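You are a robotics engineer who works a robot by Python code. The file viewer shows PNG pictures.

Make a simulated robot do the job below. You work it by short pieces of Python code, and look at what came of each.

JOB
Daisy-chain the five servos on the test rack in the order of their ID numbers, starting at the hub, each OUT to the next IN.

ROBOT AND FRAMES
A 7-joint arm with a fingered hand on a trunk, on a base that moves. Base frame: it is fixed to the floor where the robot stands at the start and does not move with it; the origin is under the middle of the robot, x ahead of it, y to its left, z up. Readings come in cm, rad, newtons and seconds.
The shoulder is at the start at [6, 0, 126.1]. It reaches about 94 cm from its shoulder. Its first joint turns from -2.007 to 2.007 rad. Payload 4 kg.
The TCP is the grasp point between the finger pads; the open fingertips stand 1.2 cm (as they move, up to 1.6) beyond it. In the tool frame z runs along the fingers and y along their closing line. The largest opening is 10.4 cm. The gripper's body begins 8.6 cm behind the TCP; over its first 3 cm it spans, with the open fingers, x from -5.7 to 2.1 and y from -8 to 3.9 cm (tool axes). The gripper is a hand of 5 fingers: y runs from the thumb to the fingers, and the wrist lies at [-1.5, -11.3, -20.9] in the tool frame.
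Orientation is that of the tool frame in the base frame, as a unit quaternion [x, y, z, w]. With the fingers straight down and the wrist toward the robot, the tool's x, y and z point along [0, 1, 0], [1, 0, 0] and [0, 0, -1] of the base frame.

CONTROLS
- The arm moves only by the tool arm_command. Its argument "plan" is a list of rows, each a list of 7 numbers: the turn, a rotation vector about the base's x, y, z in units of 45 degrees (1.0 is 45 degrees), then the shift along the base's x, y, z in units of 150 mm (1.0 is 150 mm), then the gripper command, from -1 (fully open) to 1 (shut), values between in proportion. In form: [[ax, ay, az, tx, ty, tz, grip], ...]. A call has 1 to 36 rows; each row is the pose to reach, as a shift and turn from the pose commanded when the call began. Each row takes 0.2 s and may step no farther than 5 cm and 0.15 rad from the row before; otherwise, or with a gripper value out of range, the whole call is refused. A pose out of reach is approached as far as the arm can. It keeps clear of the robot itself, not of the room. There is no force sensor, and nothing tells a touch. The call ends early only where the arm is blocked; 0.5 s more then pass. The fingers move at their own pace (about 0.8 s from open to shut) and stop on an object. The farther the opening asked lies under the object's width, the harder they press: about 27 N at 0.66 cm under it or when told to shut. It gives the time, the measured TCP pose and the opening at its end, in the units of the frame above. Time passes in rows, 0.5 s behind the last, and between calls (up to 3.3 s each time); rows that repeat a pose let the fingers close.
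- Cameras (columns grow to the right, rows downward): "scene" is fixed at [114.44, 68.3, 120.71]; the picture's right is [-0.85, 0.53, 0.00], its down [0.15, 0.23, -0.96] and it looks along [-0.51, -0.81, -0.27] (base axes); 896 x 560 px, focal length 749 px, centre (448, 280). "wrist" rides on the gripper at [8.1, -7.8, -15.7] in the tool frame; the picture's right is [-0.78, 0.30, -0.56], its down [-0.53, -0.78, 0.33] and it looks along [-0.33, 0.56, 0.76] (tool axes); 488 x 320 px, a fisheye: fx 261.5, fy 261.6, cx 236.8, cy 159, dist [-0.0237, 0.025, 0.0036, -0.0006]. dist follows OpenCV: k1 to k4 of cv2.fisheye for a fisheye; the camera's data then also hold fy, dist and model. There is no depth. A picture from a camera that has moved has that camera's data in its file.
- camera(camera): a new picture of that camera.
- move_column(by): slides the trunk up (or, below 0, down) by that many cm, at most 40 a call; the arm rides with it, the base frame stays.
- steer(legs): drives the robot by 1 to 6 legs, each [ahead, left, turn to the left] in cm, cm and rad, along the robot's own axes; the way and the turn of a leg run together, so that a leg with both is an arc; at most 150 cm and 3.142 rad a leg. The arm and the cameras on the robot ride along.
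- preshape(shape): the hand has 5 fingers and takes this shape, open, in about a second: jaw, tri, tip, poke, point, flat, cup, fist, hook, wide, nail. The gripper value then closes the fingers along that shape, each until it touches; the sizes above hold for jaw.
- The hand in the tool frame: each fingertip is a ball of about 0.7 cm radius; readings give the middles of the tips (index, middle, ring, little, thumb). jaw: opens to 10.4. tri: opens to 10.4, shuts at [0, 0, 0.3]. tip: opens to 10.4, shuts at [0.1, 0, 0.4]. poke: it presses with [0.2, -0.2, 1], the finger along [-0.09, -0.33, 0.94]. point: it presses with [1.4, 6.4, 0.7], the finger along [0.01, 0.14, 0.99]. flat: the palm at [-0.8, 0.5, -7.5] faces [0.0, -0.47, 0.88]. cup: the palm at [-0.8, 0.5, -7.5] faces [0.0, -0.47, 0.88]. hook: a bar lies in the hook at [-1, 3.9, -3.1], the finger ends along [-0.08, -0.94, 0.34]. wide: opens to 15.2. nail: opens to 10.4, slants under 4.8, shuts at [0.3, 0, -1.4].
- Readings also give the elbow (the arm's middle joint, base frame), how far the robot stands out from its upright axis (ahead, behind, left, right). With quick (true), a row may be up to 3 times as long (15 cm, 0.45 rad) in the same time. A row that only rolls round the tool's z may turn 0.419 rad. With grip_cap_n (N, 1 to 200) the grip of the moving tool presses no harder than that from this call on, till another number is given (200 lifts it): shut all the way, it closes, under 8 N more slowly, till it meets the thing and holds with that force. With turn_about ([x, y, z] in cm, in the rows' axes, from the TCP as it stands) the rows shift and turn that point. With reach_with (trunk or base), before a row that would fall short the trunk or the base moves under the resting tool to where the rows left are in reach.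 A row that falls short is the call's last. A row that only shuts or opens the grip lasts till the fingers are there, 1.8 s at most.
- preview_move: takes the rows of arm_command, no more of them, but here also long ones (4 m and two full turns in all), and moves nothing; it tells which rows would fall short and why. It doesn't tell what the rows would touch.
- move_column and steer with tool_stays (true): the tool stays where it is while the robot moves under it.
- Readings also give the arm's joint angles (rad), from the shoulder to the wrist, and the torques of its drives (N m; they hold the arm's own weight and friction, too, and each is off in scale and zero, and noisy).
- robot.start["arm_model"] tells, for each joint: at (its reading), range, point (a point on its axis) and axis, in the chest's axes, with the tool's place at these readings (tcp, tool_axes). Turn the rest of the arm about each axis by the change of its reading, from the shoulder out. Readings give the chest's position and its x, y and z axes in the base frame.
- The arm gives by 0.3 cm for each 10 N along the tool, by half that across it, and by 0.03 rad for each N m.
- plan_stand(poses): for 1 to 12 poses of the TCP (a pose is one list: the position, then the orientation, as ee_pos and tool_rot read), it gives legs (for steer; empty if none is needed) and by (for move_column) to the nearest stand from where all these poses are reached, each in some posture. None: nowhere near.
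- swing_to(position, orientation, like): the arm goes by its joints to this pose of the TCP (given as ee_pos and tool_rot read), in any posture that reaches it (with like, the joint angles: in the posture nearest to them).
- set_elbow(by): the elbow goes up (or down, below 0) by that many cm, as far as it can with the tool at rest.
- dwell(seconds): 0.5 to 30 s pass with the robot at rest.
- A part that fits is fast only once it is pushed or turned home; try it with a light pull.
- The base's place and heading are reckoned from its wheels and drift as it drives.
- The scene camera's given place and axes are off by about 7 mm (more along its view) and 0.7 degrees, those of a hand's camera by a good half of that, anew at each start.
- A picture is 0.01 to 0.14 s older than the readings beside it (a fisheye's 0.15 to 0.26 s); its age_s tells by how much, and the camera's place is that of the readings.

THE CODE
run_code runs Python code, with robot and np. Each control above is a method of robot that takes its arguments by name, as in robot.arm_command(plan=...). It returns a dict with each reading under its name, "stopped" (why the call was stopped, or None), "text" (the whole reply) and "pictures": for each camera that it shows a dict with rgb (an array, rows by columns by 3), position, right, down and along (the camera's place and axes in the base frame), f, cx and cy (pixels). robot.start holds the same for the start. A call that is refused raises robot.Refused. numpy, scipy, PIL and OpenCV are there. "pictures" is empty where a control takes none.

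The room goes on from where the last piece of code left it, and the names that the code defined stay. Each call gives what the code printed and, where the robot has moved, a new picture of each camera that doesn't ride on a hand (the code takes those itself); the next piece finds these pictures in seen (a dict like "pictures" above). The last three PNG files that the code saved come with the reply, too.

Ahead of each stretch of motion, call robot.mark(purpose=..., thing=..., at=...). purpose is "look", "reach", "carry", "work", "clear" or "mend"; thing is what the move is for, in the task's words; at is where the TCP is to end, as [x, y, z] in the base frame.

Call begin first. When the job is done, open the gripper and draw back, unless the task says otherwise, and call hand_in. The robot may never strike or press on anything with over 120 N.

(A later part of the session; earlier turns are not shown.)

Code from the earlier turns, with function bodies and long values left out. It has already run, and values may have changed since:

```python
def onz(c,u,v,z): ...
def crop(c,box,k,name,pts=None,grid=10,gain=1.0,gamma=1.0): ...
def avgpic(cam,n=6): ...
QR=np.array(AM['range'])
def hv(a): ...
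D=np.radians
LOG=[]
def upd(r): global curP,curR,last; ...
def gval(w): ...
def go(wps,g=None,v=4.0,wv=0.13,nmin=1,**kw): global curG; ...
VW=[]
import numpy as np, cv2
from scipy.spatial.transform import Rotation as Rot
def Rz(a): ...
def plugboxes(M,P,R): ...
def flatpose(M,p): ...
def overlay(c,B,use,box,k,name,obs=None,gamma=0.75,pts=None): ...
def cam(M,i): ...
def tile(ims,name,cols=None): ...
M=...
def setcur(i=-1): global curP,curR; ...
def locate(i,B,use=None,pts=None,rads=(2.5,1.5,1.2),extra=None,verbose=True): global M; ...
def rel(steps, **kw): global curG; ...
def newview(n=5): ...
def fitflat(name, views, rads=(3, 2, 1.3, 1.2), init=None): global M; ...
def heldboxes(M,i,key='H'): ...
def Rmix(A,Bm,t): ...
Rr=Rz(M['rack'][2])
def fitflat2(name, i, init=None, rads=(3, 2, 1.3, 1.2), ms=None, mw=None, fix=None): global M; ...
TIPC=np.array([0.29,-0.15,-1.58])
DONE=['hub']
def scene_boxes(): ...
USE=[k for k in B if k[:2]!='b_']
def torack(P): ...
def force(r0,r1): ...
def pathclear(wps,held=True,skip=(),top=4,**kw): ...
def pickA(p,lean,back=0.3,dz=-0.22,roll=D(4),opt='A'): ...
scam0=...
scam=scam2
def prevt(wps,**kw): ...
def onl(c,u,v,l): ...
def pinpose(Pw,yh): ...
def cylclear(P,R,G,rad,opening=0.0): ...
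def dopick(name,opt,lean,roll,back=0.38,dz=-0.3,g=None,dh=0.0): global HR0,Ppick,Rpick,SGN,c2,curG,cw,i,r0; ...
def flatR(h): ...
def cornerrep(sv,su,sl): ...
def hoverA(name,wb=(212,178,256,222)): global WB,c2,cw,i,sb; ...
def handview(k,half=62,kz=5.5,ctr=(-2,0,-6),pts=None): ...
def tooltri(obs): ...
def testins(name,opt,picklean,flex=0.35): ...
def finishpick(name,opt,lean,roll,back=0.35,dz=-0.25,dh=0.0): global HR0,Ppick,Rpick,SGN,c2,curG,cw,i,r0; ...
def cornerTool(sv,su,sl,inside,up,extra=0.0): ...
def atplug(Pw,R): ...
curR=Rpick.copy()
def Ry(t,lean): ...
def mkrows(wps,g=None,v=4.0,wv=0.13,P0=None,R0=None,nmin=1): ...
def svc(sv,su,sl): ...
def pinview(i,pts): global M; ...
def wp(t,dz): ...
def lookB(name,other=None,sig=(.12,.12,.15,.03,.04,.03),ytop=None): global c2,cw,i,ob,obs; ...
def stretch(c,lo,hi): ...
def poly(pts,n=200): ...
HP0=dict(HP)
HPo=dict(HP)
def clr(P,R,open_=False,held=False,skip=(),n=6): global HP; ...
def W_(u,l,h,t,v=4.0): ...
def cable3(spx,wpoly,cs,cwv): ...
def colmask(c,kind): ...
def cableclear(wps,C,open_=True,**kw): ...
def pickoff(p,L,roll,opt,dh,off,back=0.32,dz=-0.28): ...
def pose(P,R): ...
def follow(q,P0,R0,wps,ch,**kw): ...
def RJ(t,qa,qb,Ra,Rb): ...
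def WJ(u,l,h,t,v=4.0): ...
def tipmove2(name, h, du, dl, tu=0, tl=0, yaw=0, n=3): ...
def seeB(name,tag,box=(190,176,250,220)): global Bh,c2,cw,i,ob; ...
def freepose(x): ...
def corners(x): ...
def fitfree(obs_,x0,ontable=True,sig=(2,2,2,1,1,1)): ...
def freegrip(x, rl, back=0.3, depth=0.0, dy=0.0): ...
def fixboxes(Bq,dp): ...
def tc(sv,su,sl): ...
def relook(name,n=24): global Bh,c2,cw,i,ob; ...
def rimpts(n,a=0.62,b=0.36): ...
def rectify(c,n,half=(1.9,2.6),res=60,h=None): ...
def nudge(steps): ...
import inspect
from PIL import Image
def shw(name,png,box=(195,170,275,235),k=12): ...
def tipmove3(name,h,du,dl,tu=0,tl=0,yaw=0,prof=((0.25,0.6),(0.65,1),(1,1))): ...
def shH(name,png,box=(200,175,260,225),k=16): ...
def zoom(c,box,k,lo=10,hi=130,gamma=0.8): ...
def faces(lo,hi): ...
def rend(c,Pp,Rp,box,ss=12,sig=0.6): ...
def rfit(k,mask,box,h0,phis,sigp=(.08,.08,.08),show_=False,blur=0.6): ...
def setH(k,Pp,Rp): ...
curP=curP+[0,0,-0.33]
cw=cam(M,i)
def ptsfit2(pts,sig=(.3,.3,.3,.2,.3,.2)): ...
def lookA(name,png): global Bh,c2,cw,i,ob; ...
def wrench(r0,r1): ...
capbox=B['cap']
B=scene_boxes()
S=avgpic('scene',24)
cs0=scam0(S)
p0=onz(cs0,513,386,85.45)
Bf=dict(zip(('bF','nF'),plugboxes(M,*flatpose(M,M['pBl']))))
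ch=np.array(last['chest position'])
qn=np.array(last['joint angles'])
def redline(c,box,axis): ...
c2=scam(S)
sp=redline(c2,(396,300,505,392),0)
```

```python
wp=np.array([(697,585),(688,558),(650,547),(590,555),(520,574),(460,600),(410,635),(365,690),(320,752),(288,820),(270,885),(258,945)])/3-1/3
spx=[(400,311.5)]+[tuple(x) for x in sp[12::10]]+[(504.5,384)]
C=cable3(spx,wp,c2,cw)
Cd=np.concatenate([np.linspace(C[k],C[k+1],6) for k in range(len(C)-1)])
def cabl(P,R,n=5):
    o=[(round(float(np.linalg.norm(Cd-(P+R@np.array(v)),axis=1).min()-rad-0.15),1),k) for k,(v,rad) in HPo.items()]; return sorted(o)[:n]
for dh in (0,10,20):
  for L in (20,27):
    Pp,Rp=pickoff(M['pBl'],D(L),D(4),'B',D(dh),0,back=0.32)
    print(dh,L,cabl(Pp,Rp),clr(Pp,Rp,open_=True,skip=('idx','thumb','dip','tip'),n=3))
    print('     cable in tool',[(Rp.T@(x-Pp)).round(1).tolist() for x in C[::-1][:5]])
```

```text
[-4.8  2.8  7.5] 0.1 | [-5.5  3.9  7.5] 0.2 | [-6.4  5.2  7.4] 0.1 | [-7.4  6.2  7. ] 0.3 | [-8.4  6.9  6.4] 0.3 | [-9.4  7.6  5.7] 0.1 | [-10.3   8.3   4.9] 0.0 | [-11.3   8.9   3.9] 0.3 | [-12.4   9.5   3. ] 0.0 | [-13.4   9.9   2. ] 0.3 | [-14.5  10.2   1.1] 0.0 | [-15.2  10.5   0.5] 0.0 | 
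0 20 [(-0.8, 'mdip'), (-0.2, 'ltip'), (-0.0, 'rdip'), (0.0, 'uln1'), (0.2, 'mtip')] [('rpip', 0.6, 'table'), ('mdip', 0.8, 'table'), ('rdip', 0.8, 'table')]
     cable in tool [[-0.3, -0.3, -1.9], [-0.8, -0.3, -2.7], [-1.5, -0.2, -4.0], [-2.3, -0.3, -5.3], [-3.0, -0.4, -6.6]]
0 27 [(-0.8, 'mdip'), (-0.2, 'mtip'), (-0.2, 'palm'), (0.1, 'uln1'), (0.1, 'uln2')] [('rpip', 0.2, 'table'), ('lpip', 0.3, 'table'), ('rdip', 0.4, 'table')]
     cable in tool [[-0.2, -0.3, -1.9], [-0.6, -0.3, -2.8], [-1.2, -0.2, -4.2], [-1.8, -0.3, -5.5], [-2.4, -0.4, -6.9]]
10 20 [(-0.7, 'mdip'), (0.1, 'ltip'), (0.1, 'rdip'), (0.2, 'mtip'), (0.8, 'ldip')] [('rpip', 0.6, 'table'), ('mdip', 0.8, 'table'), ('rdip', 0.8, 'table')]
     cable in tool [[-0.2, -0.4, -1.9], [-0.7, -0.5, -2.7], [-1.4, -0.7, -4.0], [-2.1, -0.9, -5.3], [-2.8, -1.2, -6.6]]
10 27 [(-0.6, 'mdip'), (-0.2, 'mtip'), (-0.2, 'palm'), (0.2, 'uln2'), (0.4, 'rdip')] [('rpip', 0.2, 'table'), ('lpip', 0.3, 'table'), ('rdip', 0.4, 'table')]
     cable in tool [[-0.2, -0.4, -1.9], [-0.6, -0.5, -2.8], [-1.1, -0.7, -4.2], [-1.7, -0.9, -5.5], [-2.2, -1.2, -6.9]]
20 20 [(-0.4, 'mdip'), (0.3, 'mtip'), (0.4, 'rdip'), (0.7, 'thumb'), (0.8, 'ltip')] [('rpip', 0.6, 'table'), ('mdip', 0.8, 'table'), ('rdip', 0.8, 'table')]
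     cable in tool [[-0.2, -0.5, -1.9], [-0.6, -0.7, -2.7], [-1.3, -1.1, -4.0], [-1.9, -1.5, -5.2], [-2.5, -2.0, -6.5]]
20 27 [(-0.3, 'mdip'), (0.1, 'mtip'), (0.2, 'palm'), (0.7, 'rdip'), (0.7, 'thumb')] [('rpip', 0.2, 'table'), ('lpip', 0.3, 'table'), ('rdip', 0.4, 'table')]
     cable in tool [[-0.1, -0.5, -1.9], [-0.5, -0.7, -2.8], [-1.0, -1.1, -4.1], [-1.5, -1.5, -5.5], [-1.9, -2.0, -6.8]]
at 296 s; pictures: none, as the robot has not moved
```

```python
print({k:(torack(np.r_[M[k][:2],85.1]).round(2)[:2].tolist(),round(float(np.degrees(M[k][2]-M['rack'][2])),1)) for k in M if k[0]=='p' and len(M[k])==3 and k not in('plug','plate')})
for k in list(range(94,109))+list(range(118,146)):
    e=LOG[k]; R=Rot.from_quat(e['tool_rot']).as_matrix(); pin=torack(np.array(e['ee_pos'])+R@TIPC); y=Rr.T@R[:,1]; lft=np.cross([0,0,1.],y); lft/=np.linalg.norm(lft); z=Rr.T@R[:,2]
    print(k,e['clock'],pin.round(2),'w',e['gripper_width'],'yhead %.0f lean %.0f roll %.1f'%(np.degrees(np.arctan2(y[1],y[0])),np.degrees(np.arctan2(z@lft,-z[2])),np.degrees(np.arcsin(y[2]))),np.array(e['joint angles']).round(2))
```

```text
{'pCn': ([-8.67, 20.42], 181.1), 'pCf': ([11.65, 20.71], 0.0), 'pOn': ([-16.89, 23.09], 171.7), 'pOf': ([17.49, 25.4], 10.1), 'pYl': ([-15.26, 7.81], 136.5), 'pYr': ([-11.98, -14.72], -93.1), 'pBl': ([-16.08, 10.9], 162.9), 'pBr': ([-20.54, -1.05], -81.7), 'pAl': ([-17.34, -1.71], -125.6), 'pAr': ([-12.38, -20.59], -96.0), 'pCn0': ([-8.73, 20.69], 180.0), 'pF2': ([15.49, 17.39], 115.0)}
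94 182.3 [ -4.24 -11.32   8.05] w 2.41 yhead -5 lean 49 roll 2.0 [ 0.61  1.27 -0.07  1.48 -1.24 -0.93  1.51]
95 186.5 [-17.23  -1.48   7.14] w 2.41 yhead 131 lean 24 roll 0.2 [ 0.04  1.38 -0.34  1.02 -2.52 -1.56  0.8 ]
96 188.0 [-17.23  -1.74   1.16] w 2.41 yhead 132 lean 28 roll -0.2 [ 0.04  1.56 -0.36  0.83 -2.52 -1.59  0.86]
97 189.7 [-17.12  -1.48   0.71] w 1.41 yhead 138 lean 28 roll 0.1 [ 0.    1.56 -0.39  0.81 -2.52 -1.62  0.8 ]
98 190.7 [-17.12  -1.44   0.76] w 0.61 yhead 138 lean 28 roll 0.2 [ 0.    1.57 -0.39  0.81 -2.52 -1.62  0.8 ]
99 196.6 [  2.84 -13.11   4.98] w 0.22 yhead -45 lean 37 roll 0.8 [ 0.12  1.3  -0.4   1.5  -0.19 -0.52  1.47]
100 197.7 [  2.7  -12.8    4.73] w 0.23 yhead -53 lean 38 roll 0.9 [ 0.01  1.33 -0.46  1.51  0.05 -0.46  1.46]
101 198.9 [  2.68 -12.86   4.26] w 0.48 yhead -53 lean 38 roll 1.2 [ 0.01  1.35 -0.46  1.49  0.06 -0.46  1.45]
102 199.7 [  2.63 -12.92   4.34] w 0.37 yhead -53 lean 33 roll 1.1 [-0.02  1.33 -0.49  1.48  0.07 -0.36  1.42]
103 203.8 [  4.81 -11.65   6.02] w 0.23 yhead 2 lean -64 roll 5.4 [-0.48  1.81 -1.12  1.06 -0.32  0.49  0.88]
104 204.5 [  4.94 -11.45   5.96] w 0.25 yhead -1 lean -58 roll 7.0 [-0.46  1.76 -1.09  1.06 -0.28  0.48  0.9 ]
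105 205.8 [  4.98 -11.31   5.24] w 0.23 yhead -1 lean -58 roll 7.1 [-0.45  1.78 -1.09  1.04 -0.28  0.49  0.9 ]
106 206.7 [  4.95 -11.39   4.93] w 0.23 yhead -1 lean -58 roll 7.1 [-0.45  1.79 -1.09  1.03 -0.28  0.49  0.91]
107 207.4 [  4.89 -11.47   4.72] w 0.22 yhead -1 lean -58 roll 7.2 [-0.44  1.8  -1.09  1.02 -0.28  0.5   0.91]
108 208.6 [  4.93 -11.3    4.9 ] w 2.69 yhead -1 lean -58 roll 6.7 [-0.45  1.78 -1.09  1.03 -0.28  0.49  0.9 ]
118 226.0 [ -4.09 -13.05   4.29] w 0.42 yhead 2 lean 68 roll -6.7 [ 0.44  1.62 -0.54  1.09 -1.09 -1.48  2.06]
119 226.4 [ -4.08 -13.03   4.29] w 0.43 yhead 2 lean 68 roll -6.4 [ 0.44  1.62 -0.54  1.09 -1.09 -1.48  2.05]
120 227.6 [ -4.19 -12.77   4.31] w 2.89 yhead 2 lean 68 roll -7.1 [ 0.43  1.61 -0.54  1.11 -1.1  -1.48  2.05]
121 231.4 [-14.77   7.18   3.39] w 2.63 yhead 54 lean 26 roll 3.9 [-0.21  1.44 -0.71  1.48 -1.22 -1.36  1.23]
122 232.7 [-14.5    6.72   1.02] w 2.63 yhead 54 lean 26 roll 3.8 [-0.18  1.49 -0.69  1.43 -1.2  -1.35  1.22]
123 234.6 [-14.56   6.89   0.78] w 0.81 yhead 54 lean 26 roll 3.7 [-0.19  1.49 -0.68  1.43 -1.2  -1.34  1.22]
124 235.4 [-14.62   6.95   0.78] w 0.59 yhead 54 lean 26 roll 3.7 [-0.19  1.49 -0.68  1.43 -1.2  -1.34  1.22]
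125 236.9 [-15.12   7.33   0.79] w 2.59 yhead 48 lean 26 roll 3.4 [-0.21  1.46 -0.65  1.51 -1.13 -1.29  1.22]
126 238.5 [-15.23   7.37   0.78] w 0.55 yhead 48 lean 26 roll 3.6 [-0.21  1.47 -0.65  1.51 -1.12 -1.29  1.21]
127 239.3 [-15.19   7.4    0.92] w 0.53 yhead 48 lean 26 roll 3.7 [-0.21  1.47 -0.65  1.51 -1.12 -1.29  1.21]
128 243.0 [4.76 2.11 6.53] w 0.38 yhead 3 lean -68 roll -3.5 [-0.4   1.66 -0.63  0.72 -0.75  0.96  0.74]
129 244.0 [5.03 1.7  6.03] w 0.38 yhead 2 lean -68 roll 2.3 [-0.41  1.7  -0.68  0.69 -0.76  0.98  0.86]
130 245.2 [5.05 1.82 5.36] w 0.2 yhead 2 lean -68 roll 2.6 [-0.4   1.73 -0.68  0.66 -0.76  0.99  0.86]
131 246.1 [5.1  1.81 5.41] w 0.17 yhead 2 lean -68 roll 2.6 [-0.4   1.73 -0.68  0.66 -0.76  0.98  0.87]
132 247.1 [4.89 1.63 5.87] w 0.08 yhead 2 lean -68 roll 2.1 [-0.41  1.71 -0.68  0.7  -0.76  0.97  0.86]
133 251.4 [ 3.32  1.65 11.49] w 2.25 yhead -36 lean -37 roll 12.9 [-0.32  1.52 -0.58  0.65 -0.48  1.23  1.22]
134 252.9 [10.98  3.97 11.41] w 2.25 yhead -35 lean -37 roll 12.7 [-0.32  1.53 -0.58  0.65 -0.48  1.23  1.22]
135 255.8 [10.14  0.48  2.34] w 2.25 yhead -73 lean -5 roll 2.0 [-0.18  1.55 -0.5   0.71 -0.19  1.07  1.78]
136 256.7 [10.15  0.69  1.33] w 2.29 yhead -73 lean -5 roll 1.9 [-0.17  1.58 -0.5   0.68 -0.19  1.08  1.78]
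137 258.5 [10.13  0.81  1.09] w 0.43 yhead -73 lean -5 roll 2.0 [-0.17  1.58 -0.5   0.67 -0.19  1.08  1.78]
138 259.3 [10.14  0.81  1.1 ] w 0.36 yhead -73 lean -5 roll 2.0 [-0.17  1.58 -0.5   0.67 -0.19  1.08  1.78]
139 260.3 [10.15  0.7   3.34] w 0.32 yhead -73 lean -5 roll 2.0 [-0.18  1.53 -0.5   0.73 -0.19  1.08  1.77]
140 263.4 [5.45 1.15 6.75] w 0.32 yhead -3 lean -67 roll -1.3 [-0.52  1.56 -0.64  1.07 -0.77  0.9   0.96]
141 264.5 [5.16 0.98 5.42] w 0.32 yhead -3 lean -67 roll -1.1 [-0.52  1.58 -0.64  1.06 -0.77  0.9   0.98]
142 265.0 [5.19 1.36 5.53] w 0.35 yhead -3 lean -67 roll -1.1 [-0.52  1.58 -0.64  1.05 -0.77  0.91  0.98]
143 266.0 [5.22 1.36 5.14] w 0.33 yhead -3 lean -67 roll -1.0 [-0.52  1.6  -0.64  1.04 -0.76  0.91  0.98]
144 267.0 [5.26 1.43 5.03] w 0.33 yhead -3 lean -67 roll 2.2 [-0.54  1.62 -0.66  1.04 -0.77  0.92  1.05]
145 267.8 [5.23 1.39 5.05] w 0.33 yhead -3 lean -65 roll 4.0 [-0.55  1.61 -0.68  1.07 -0.77  0.88  1.1 ]
at 296 s; pictures: none, as the robot has not moved
```

```python
LB,RB_=D(27),D(4)
for dh,off in ((12,0.4),(15,0.5),(15,0.8),(18,0.5)):
    Pp,Rp=pickoff(M['pBl'],LB,RB_,'B',D(dh),off,back=0.25)
    print(dh,off,[(z,cabl(Pp+[0,0,z],Rp,3)) for z in (3,1.5,0.3)])
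Pp,Rp=pickoff(M['pBl'],LB,RB_,'B',D(15),0.7,back=0.25)
P1=curP+[0,0,0.8]
wps=[(P1+Rr@[0,-0.2,1.0],curR,1),(P1+Rr@[-0.5,-0.3,4.5],curR,3),(P1+Rr@[-6,4,6],Rmix(curR,Rp,0.45)),(Pp+[0,0,6.5],Rmix(curR,Rp,0.97)),(Pp+[0,0,2.0],Rp,2.0)]
print(prevt(wps)); HP=HPo; pathclear(wps[1:],held=False); HP=HP0; cableclear(wps[1:],C)
print(follow(qn,curP,curR,wps,ch)[1])
print(prevt(wps+[(Pp,Rp,1)]))
```

```text
12 0.4 [(3, [(0.6, 'ldip'), (0.6, 'rdip'), (1.1, 'ltip')]), (1.5, [(0.1, 'rdip'), (0.5, 'mdip'), (0.6, 'ltip')]), (0.3, [(-0.2, 'mdip'), (0.3, 'mtip'), (0.3, 'palm')])]
15 0.5 [(3, [(0.8, 'rdip'), (1.0, 'ldip'), (1.5, 'ltip')]), (1.5, [(0.3, 'rdip'), (0.6, 'mdip'), (0.6, 'thumb')]), (0.3, [(0.0, 'mdip'), (0.2, 'thumb'), (0.5, 'mtip')])]
15 0.8 [(3, [(1.1, 'rdip'), (1.2, 'ldip'), (1.5, 'thumb')]), (1.5, [(0.5, 'thumb'), (0.6, 'rdip'), (0.8, 'mdip')]), (0.3, [(-0.0, 'thumb'), (0.3, 'mdip'), (0.6, 'palm')])]
18 0.5 [(3, [(1.0, 'rdip'), (1.2, 'ldip'), (1.5, 'thumb')]), (1.5, [(0.5, 'rdip'), (0.6, 'thumb'), (0.7, 'mdip')]), (0.3, [(0.1, 'mdip'), (0.2, 'thumb'), (0.6, 'mtip')])]
(18, 'every row is in reach')
rows 16 [('thumb', (1.4, 'table', 16)), ('idx', (1.6, 'table', 16)), ('dip', (1.9, 'table', 16)), ('lpip', (2.1, 'plate', 16)), ('rpip', (2.2, 'table', 16)), ('tip', (2.4, 'table', 16))]
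cable [('rdip', (0.6, 16)), ('thumb', (0.8, 16)), ('mdip', (1.0, 16)), ('ldip', (1.1, 16)), ('ltip', (1.3, 16)), ('mtip', (1.8, 16))]
q [-0.56  1.83 -1.21  1.43 -1.   -1.96  1.1 ] max q2 1.83 max|q6| 2.01 max|q5| 1.02 err 0.00
(20, 'every row is in reach')
at 296 s; pictures: scene
```

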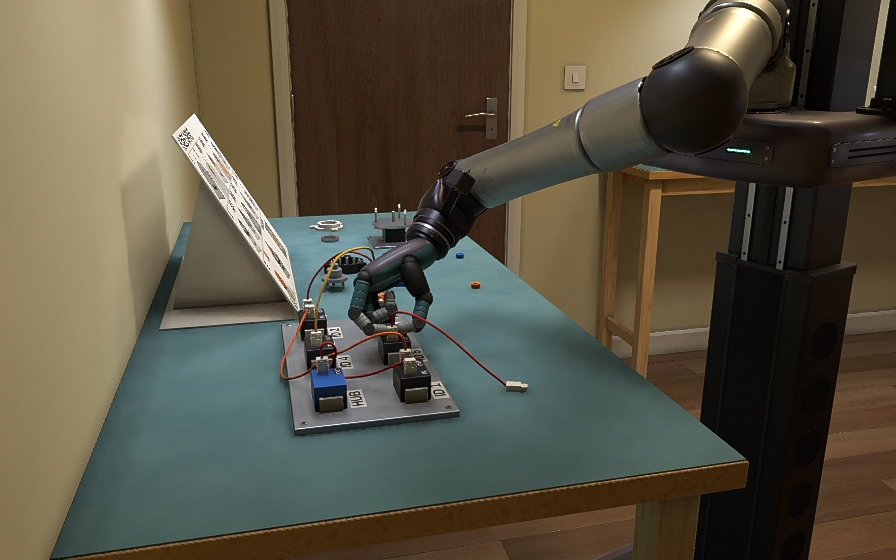

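```python
Pp,Rp=pickoff(M['pBl'],LB,RB_,'B',D(8),0.6,back=0.25)
robot.mark(purpose='clear',thing='red cable plug in ID5 IN',at=[float(x) for x in curP+[0,0,3]])
rel([([0,0,0.3],None,None),([0,0,0.5],None,None),([0,0,0.55],None,gval(1.6)),([0,0,0.65],None,gval(2.4)),(Rr@[0,-0.2,1.6],None,gval(2.7)),(Rr@[-0.2,-0.4,3.5],None,None)])
robot.mark(purpose='reach',thing='last red cable, other plug',at=[float(x) for x in Pp])
wps=[(curP+Rr@[-0.6,0,1.8],curR,3),(curP+Rr@[-6,4.3,3.5],Rmix(curR,Rp,0.45)),(Pp+[0,0,6.8],Rmix(curR,Rp,0.97)),(Pp+[0,0,2.6],Rp,2.0)]
pv=prevt(wps); print(pv); cableclear(wps,C)
if 'every row' in pv[1]: go(wps,gval(2.7))
```

```text
t 297.7 stopped None pos [75.72, -6.86, 91.48] rot [0.788, 0.541, 0.25, -0.156] w 2.68 tips [0.18, 2.16, -1.25] [0.22, -2.2, -1.51]
  q [-0.555, 1.749, -1.159, 1.897, -0.384, -1.454, 2.079] tau [-0.08, -16.15, -7.7, 1.69, 0.96, -0.45, 0.04] elbow [55.37, 18.1, 118.47] chest [20.3, 0.17, 124.81]
(14, 'every row is in reach')
cable [('rdip', (0.3, 14)), ('ldip', (0.4, 14)), ('ltip', (0.8, 14)), ('mdip', (1.3, 14)), ('thumb', (1.4, 14)), ('mtip', (2.0, 14))]
t 301.0 stopped None pos [67.66, 6.91, 86.55] rot [0.219, 0.946, 0.085, -0.221] w 2.68 tips [0.18, 2.16, -1.25] [0.22, -2.2, -1.51]
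  q [-0.485, 1.625, -0.997, 1.513, -1.192, -1.763, 1.058] tau [-0.72, -19.01, -5.72, 0.32, 0.49, -0.93, -0.09] elbow [56.95, 16.29, 122.93] chest [20.42, 0.27, 124.68]
  rows 14 err [ 0.19  0.06 -0.03] [-0.21  0.31  0.05]
at 301 s; pictures: scene
```

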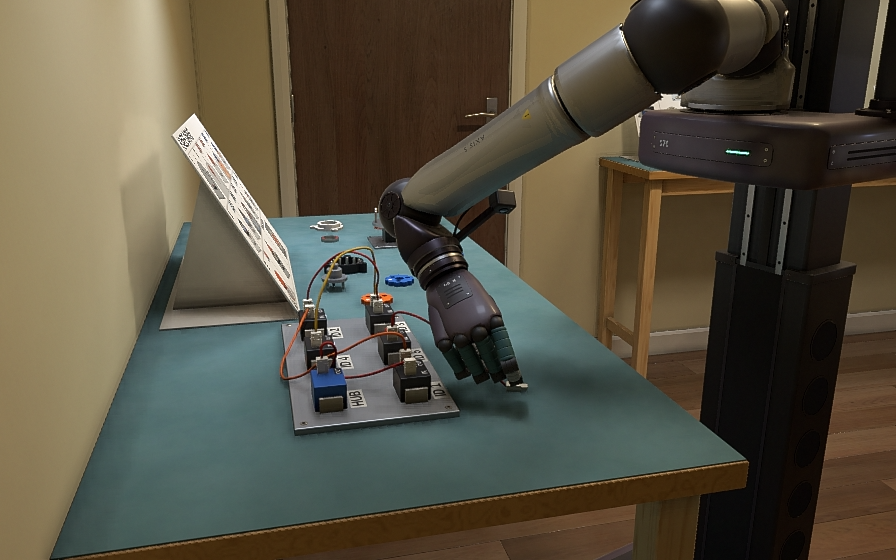

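```python
i=newview(2); i=newview(10); VW[i]['S']=avgpic('scene',16); ob=locate(i,B,USE); pB0=M['pBl'].copy()
fitflat2('Bl',i,rads=(3,2,1.3,1.2)); print(pB0)
cw=cam(M,i); c2=scam(VW[i]['S'])
Image.fromarray(np.clip((cw['rgb']/255.)**0.7*255,0,255).astype(np.uint8)).resize((1464,960),Image.LANCZOS).save('n46.png')
overlay(c2,B,['b_'+n for n in DONE],(270,235,450,395),8,'n47.png',gamma=0.7)
```

```text
view 259 n 10 rms 0.65 corr [ 0.132  0.026 -0.024 -0.001  0.001 -0.   ] tool [67.74   6.897 86.52 ]
Bl [67.379  6.146  2.513] 144.0 n 89 rms 0.68 corr [ 0.094 -0.158 -0.008]
[67.287  6.027  2.531]
at 301 s; pictures: f.png, n46.png, n47.png
```

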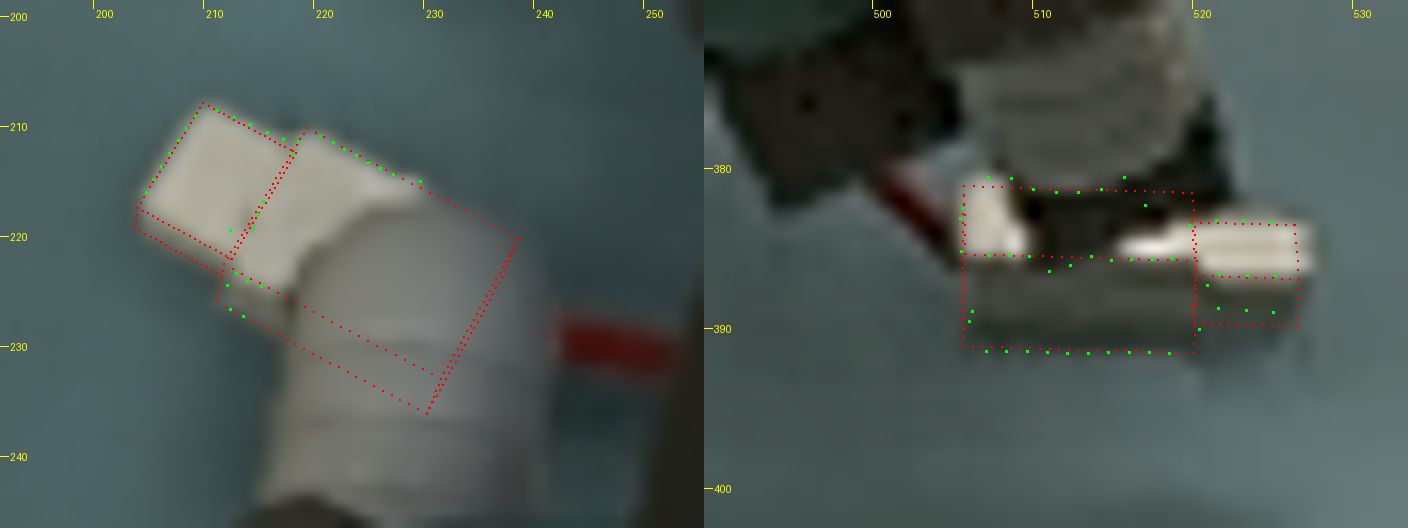

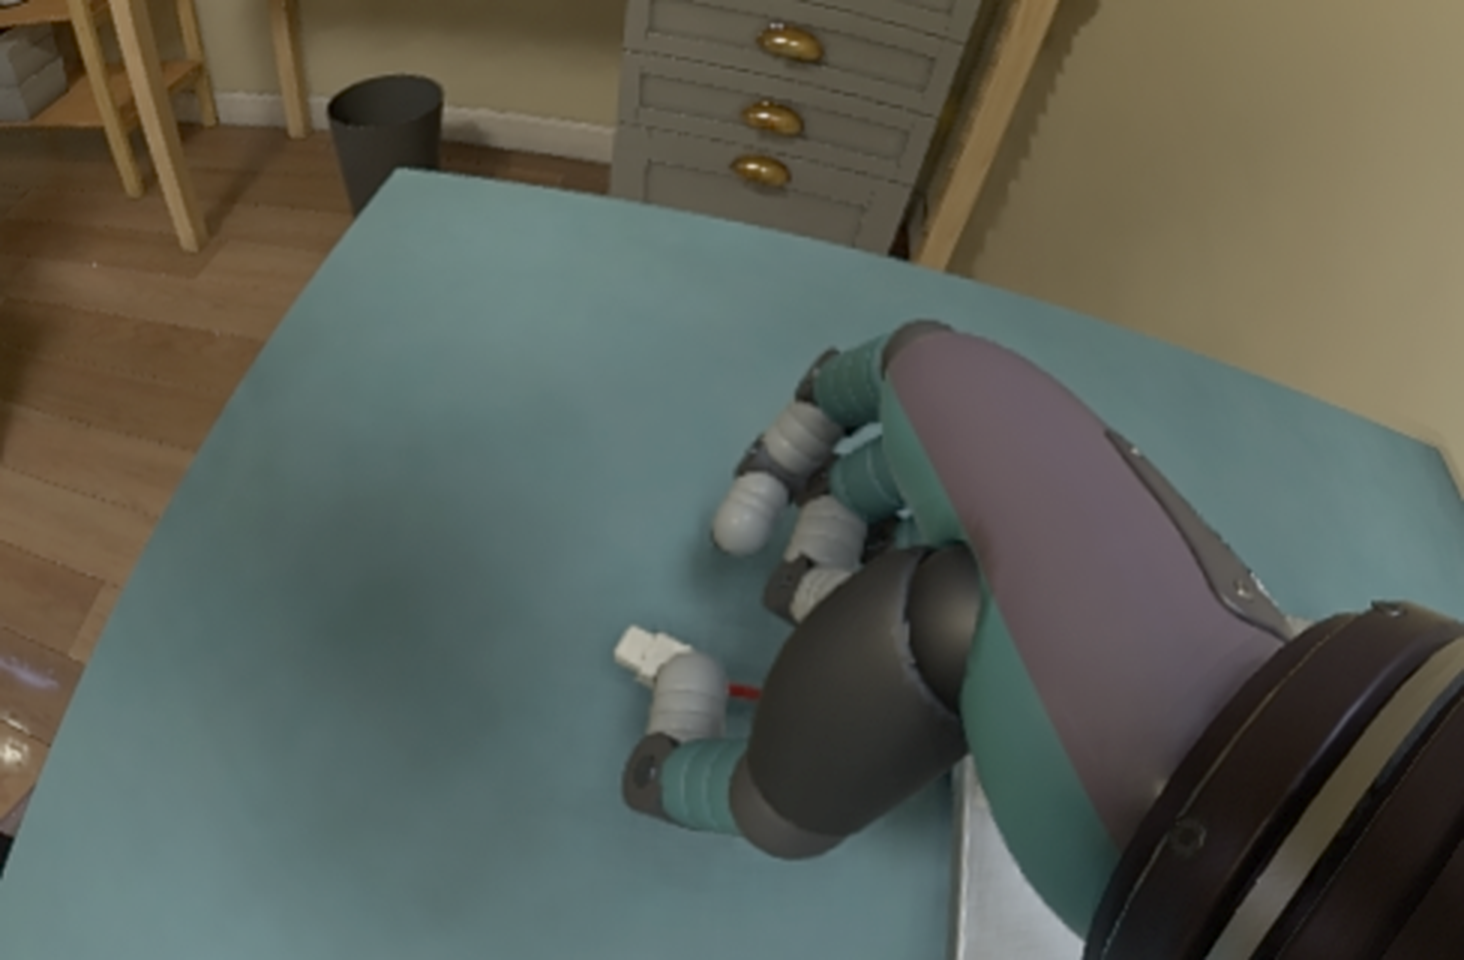

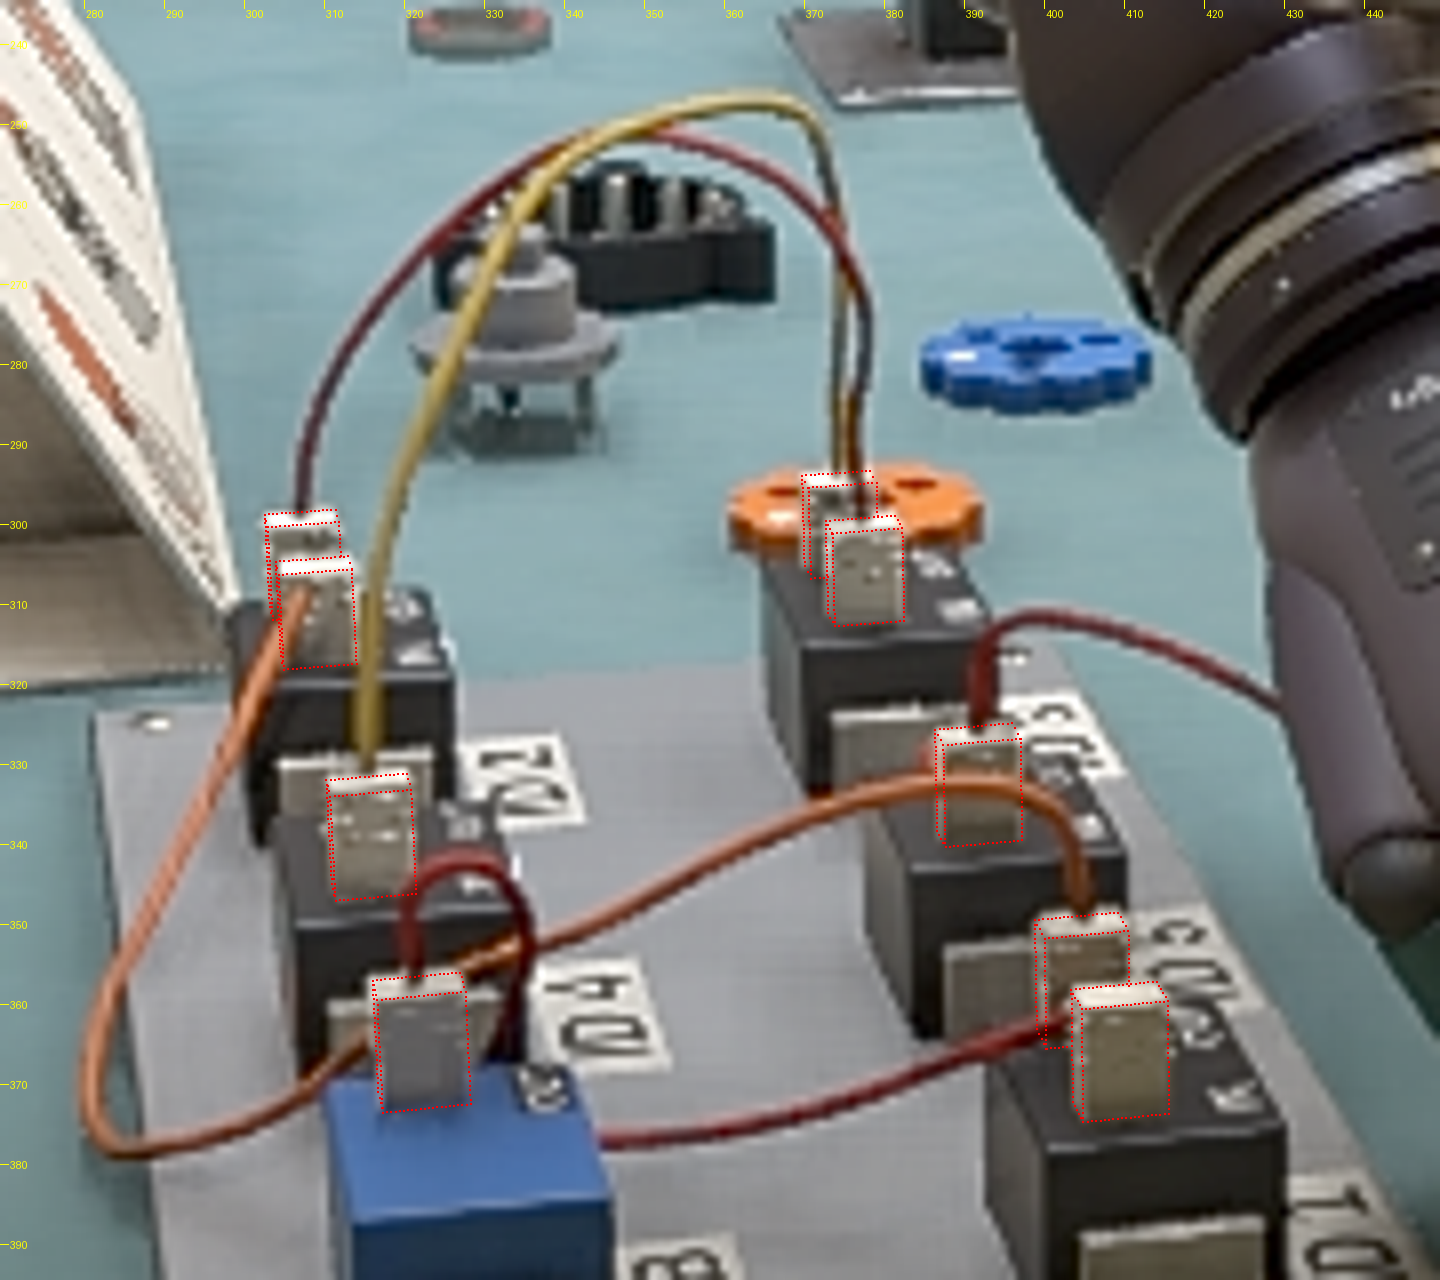

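```python
setcur(i); r0=LOG[-1]
Pq,Rq=pickoff(M['pBl'],LB,RB_,'B',D(8),0.6,back=0.25)
Pp,Rp=pickoff(M['pBl'],LB,RB_,'B',D(7),0.4,back=0.2,dz=0.05)
print(Pp-curP)
go([(Pq+[0,0,1.3],Rq,1.0),(Pp,Rp,0.5)],gval(2.6))
print(force(r0,LOG[-1]))
i=newview(2); i=newview(10); cw=cam(M,i); c2=scam(VW[i]['S']); M['v%d'%i]=M['v%d'%(i-2)].copy(); cw=cam(M,i)
Bf=dict(zip(('bF','nF'),plugboxes(M,*flatpose(M,M['pBl']))))
tile([overlay(cw,Bf,list(Bf),(195,165,285,235),10,None,gamma=.7),overlay(c2,Bf,list(Bf),(485,360,535,400),17,None,gamma=.7)],'n48.png')
```

```text
[-0.253 -0.251 -2.306]
t 302.1 stopped None pos [67.28, 6.44, 84.42] rot [0.235, 0.943, 0.09, -0.219] w 2.68 tips [0.18, 2.16, -1.25] [0.29, -2.03, -1.63]
  q [-0.464, 1.656, -0.965, 1.503, -1.161, -1.731, 1.049] tau [-0.61, -15.59, -3.56, -0.11, 0.26, -0.08, -0.14] elbow [57.05, 15.48, 121.72] chest [20.24, 0.27, 124.63]
  rows 4 err [-0.18 -0.39  0.11] [-0.08  0.2   0.11]
(array([ 0.1  , -1.447,  9.157]), np.float64(8.794144013741112))
at 302 s; pictures: scene, n48.png
```

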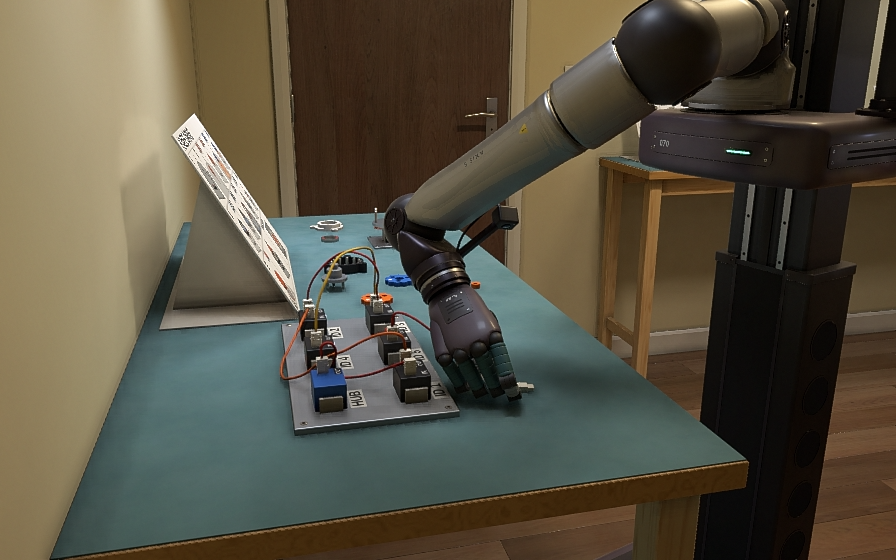

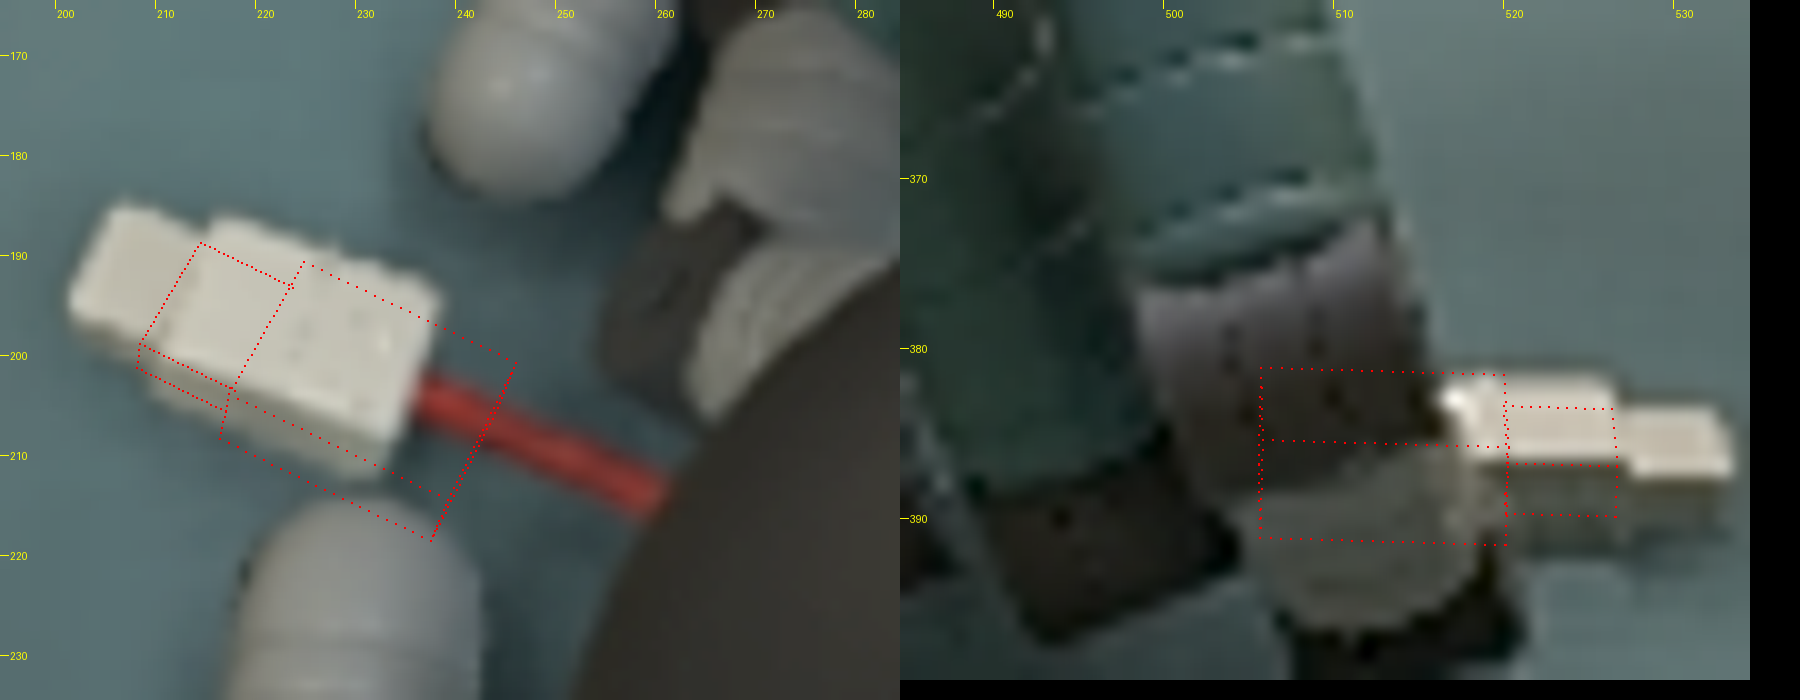

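```python
pB1=M['pBl'].copy()
sm=np.zeros((560,896),bool); sm[360:410,480:519]=True
init=pB1+np.r_[0.68*hv(pB1[2])[:2],D(-2)]
fitflat2('Bl',i,init=init,rads=(2.5,1.6,1.2,1.2),ms=sm)
setcur(i)
Pp,Rp=pickoff(M['pBl'],LB,RB_,'B',D(3),0.1,back=0.22,dz=-0.15)
print('shift',curR.T@(Pp-curP),Pp-curP,np.degrees(Rot.from_matrix(Rp@curR.T).as_rotvec()).round(1))
P_,R_=flatpose(M,M['pBl']); print('pinch in plug',R_.T@(curP+curR@TIPC-P_))
```

```text
Bl [66.89   6.713  2.619] 150.0 n 152 rms 0.72 corr [-0.021 -0.192  0.261]
shift [0.483 0.039 0.53 ] [-0.561  0.374 -0.249] [ 0.1 -0.1  2. ]
pinch in plug [-0.881 -0.044  0.429]
at 302 s; pictures: f.png
```

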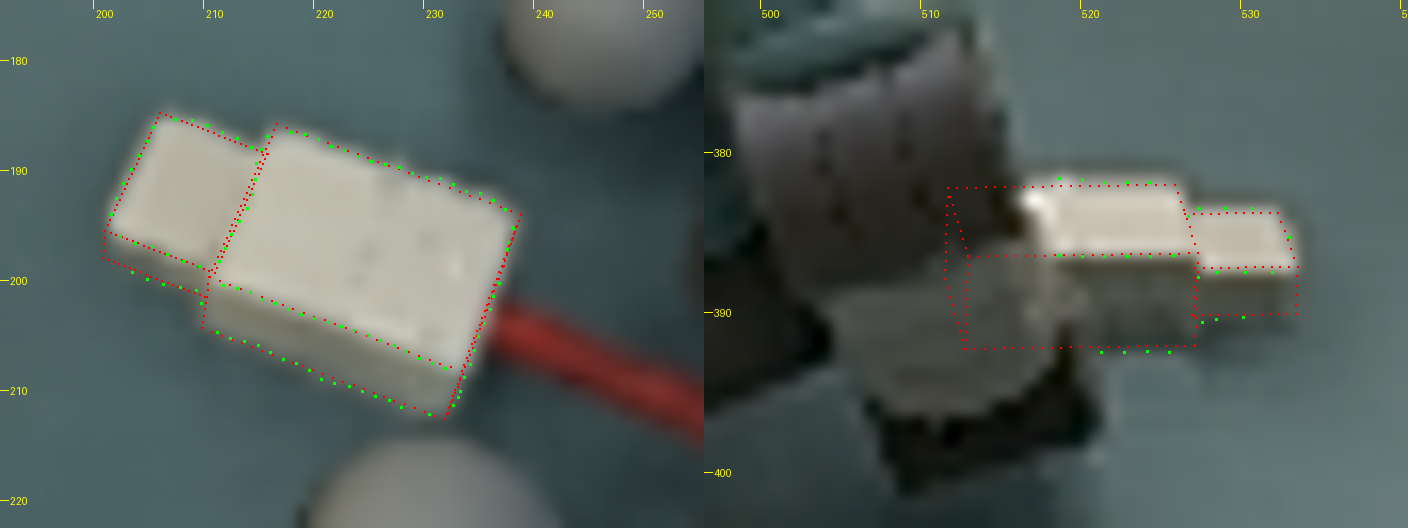

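```python
f=0.68*hv(M['pBl'][2])+0.04*np.cross([0,0,1.],hv(M['pBl'][2]))*0
rel([(0.1*f+[0,0,0.42],None,None),(f+[0,0,0.45],None,gval(2.3)),(f+[0,0,-0.05],None,None)])
print(force(r0,LOG[-1]))
vprev=M['v%d'%i].copy(); i=newview(2); i=newview(10); M['v%d'%i]=vprev
sm=np.zeros((560,896),bool); sm[360:410,480:525]=True
fitflat2('Bl',i,rads=(3,2,1.3,1.2),ms=sm); setcur(i)
P_,R_=flatpose(M,M['pBl']); print('pinch in plug',R_.T@(curP+curR@TIPC-P_),'yaw',np.degrees(np.arctan2(curR[1,1],curR[0,1])+np.pi/2-M['pBl'][2]))
```

```text
t 303.3 stopped None pos [66.77, 6.82, 84.37] rot [0.234, 0.943, 0.09, -0.219] w 2.4 tips [0.18, 1.93, -1.48] [0.32, -1.55, -1.72]
  q [-0.476, 1.653, -0.955, 1.524, -1.157, -1.728, 1.037] tau [0.6, -15.09, -4.93, 0.62, -0.42, 0.36, -0.26] elbow [57.03, 16.01, 121.79] chest [20.2, 0.23, 124.61]
(array([0.725, 2.121, 8.298]), np.float64(9.560167444517418))
Bl [66.694  6.859  2.646] 151.6 n 129 rms 0.78 corr [ 0.022 -0.035  0.332]
pinch in plug [-0.433 -0.053  0.168] yaw -0.5353834782602164
at 303 s; pictures: scene, f.png
```

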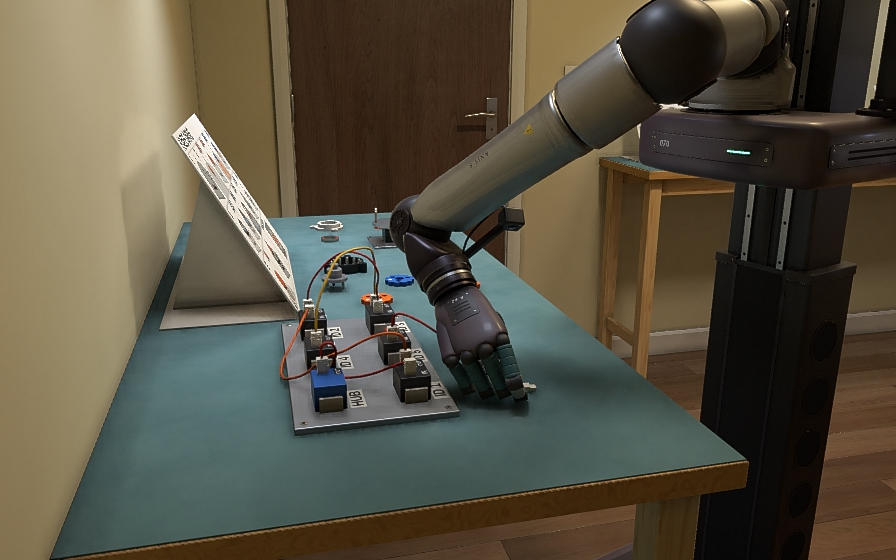

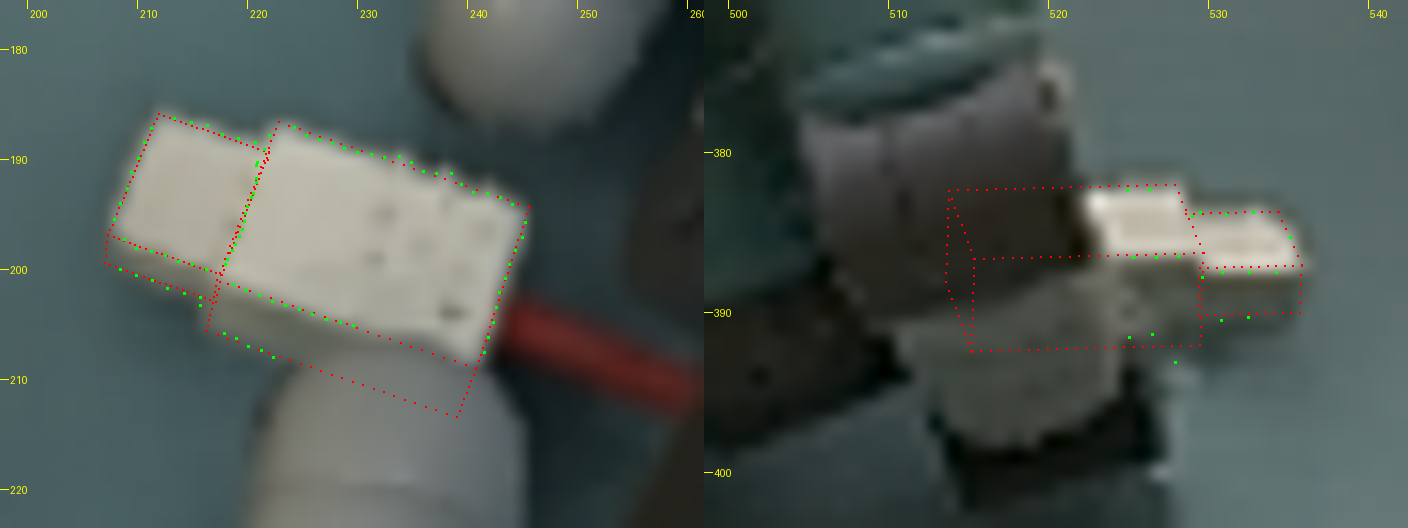

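```python
r=rel([([0,0,-0.03],None,1.0)],grip_cap_n=24)
r=rel([([0,0,0],None,1.0)]*2,grip_cap_n=26); print(force(r0,LOG[-1]))
Rpick=curR.copy(); HR0=curR.T@Rz(M['pBl'][2]); SGN=np.sign(HR0[1,1]); M['H']=np.r_[TIPC+[0,-0.05,0]+HR0@[0.43,0,-0.42],0,0,0]
i=newview(2); i=newview(10); cw=cam(M,i); c2=scam(VW[i]['S']); Bh=heldboxes(M,i)
tile([overlay(cw,Bh,list(Bh),(200,170,265,225),12,None,gamma=0.7),crop(cw,(200,170,265,225),12,None,gamma=0.7,grid=5)],'n49.png')
crop(c2,(495,365,545,405),16,'n50.png',gamma=0.6)
```

```text
t 304.9 stopped None pos [66.66, 6.73, 84.36] rot [0.234, 0.943, 0.09, -0.219] w 0.63 tips [0.39, 0.97, -1.35] [0.44, -1.24, -1.56]
  q [-0.475, 1.653, -0.956, 1.525, -1.159, -1.73, 1.035] tau [-1.64, -15.78, -3.5, -0.29, 0.6, -0.11, -0.22] elbow [56.99, 15.69, 121.54] chest [20.28, 0.14, 124.7]
t 305.4 stopped None pos [66.66, 6.72, 84.37] rot [0.235, 0.943, 0.091, -0.219] w 0.59 tips [0.39, 0.97, -1.35] [0.44, -1.24, -1.56]
  q [-0.473, 1.653, -0.956, 1.525, -1.159, -1.73, 1.035] tau [-1.49, -16.31, -3.66, -0.59, 0.53, -0.07, -0.18] elbow [56.99, 15.69, 121.54] chest [20.28, 0.14, 124.7]
(array([-0.917, -2.848,  8.96 ]), np.float64(7.319721735090496))
at 305 s; pictures: scene, n49.png, n50.png
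```

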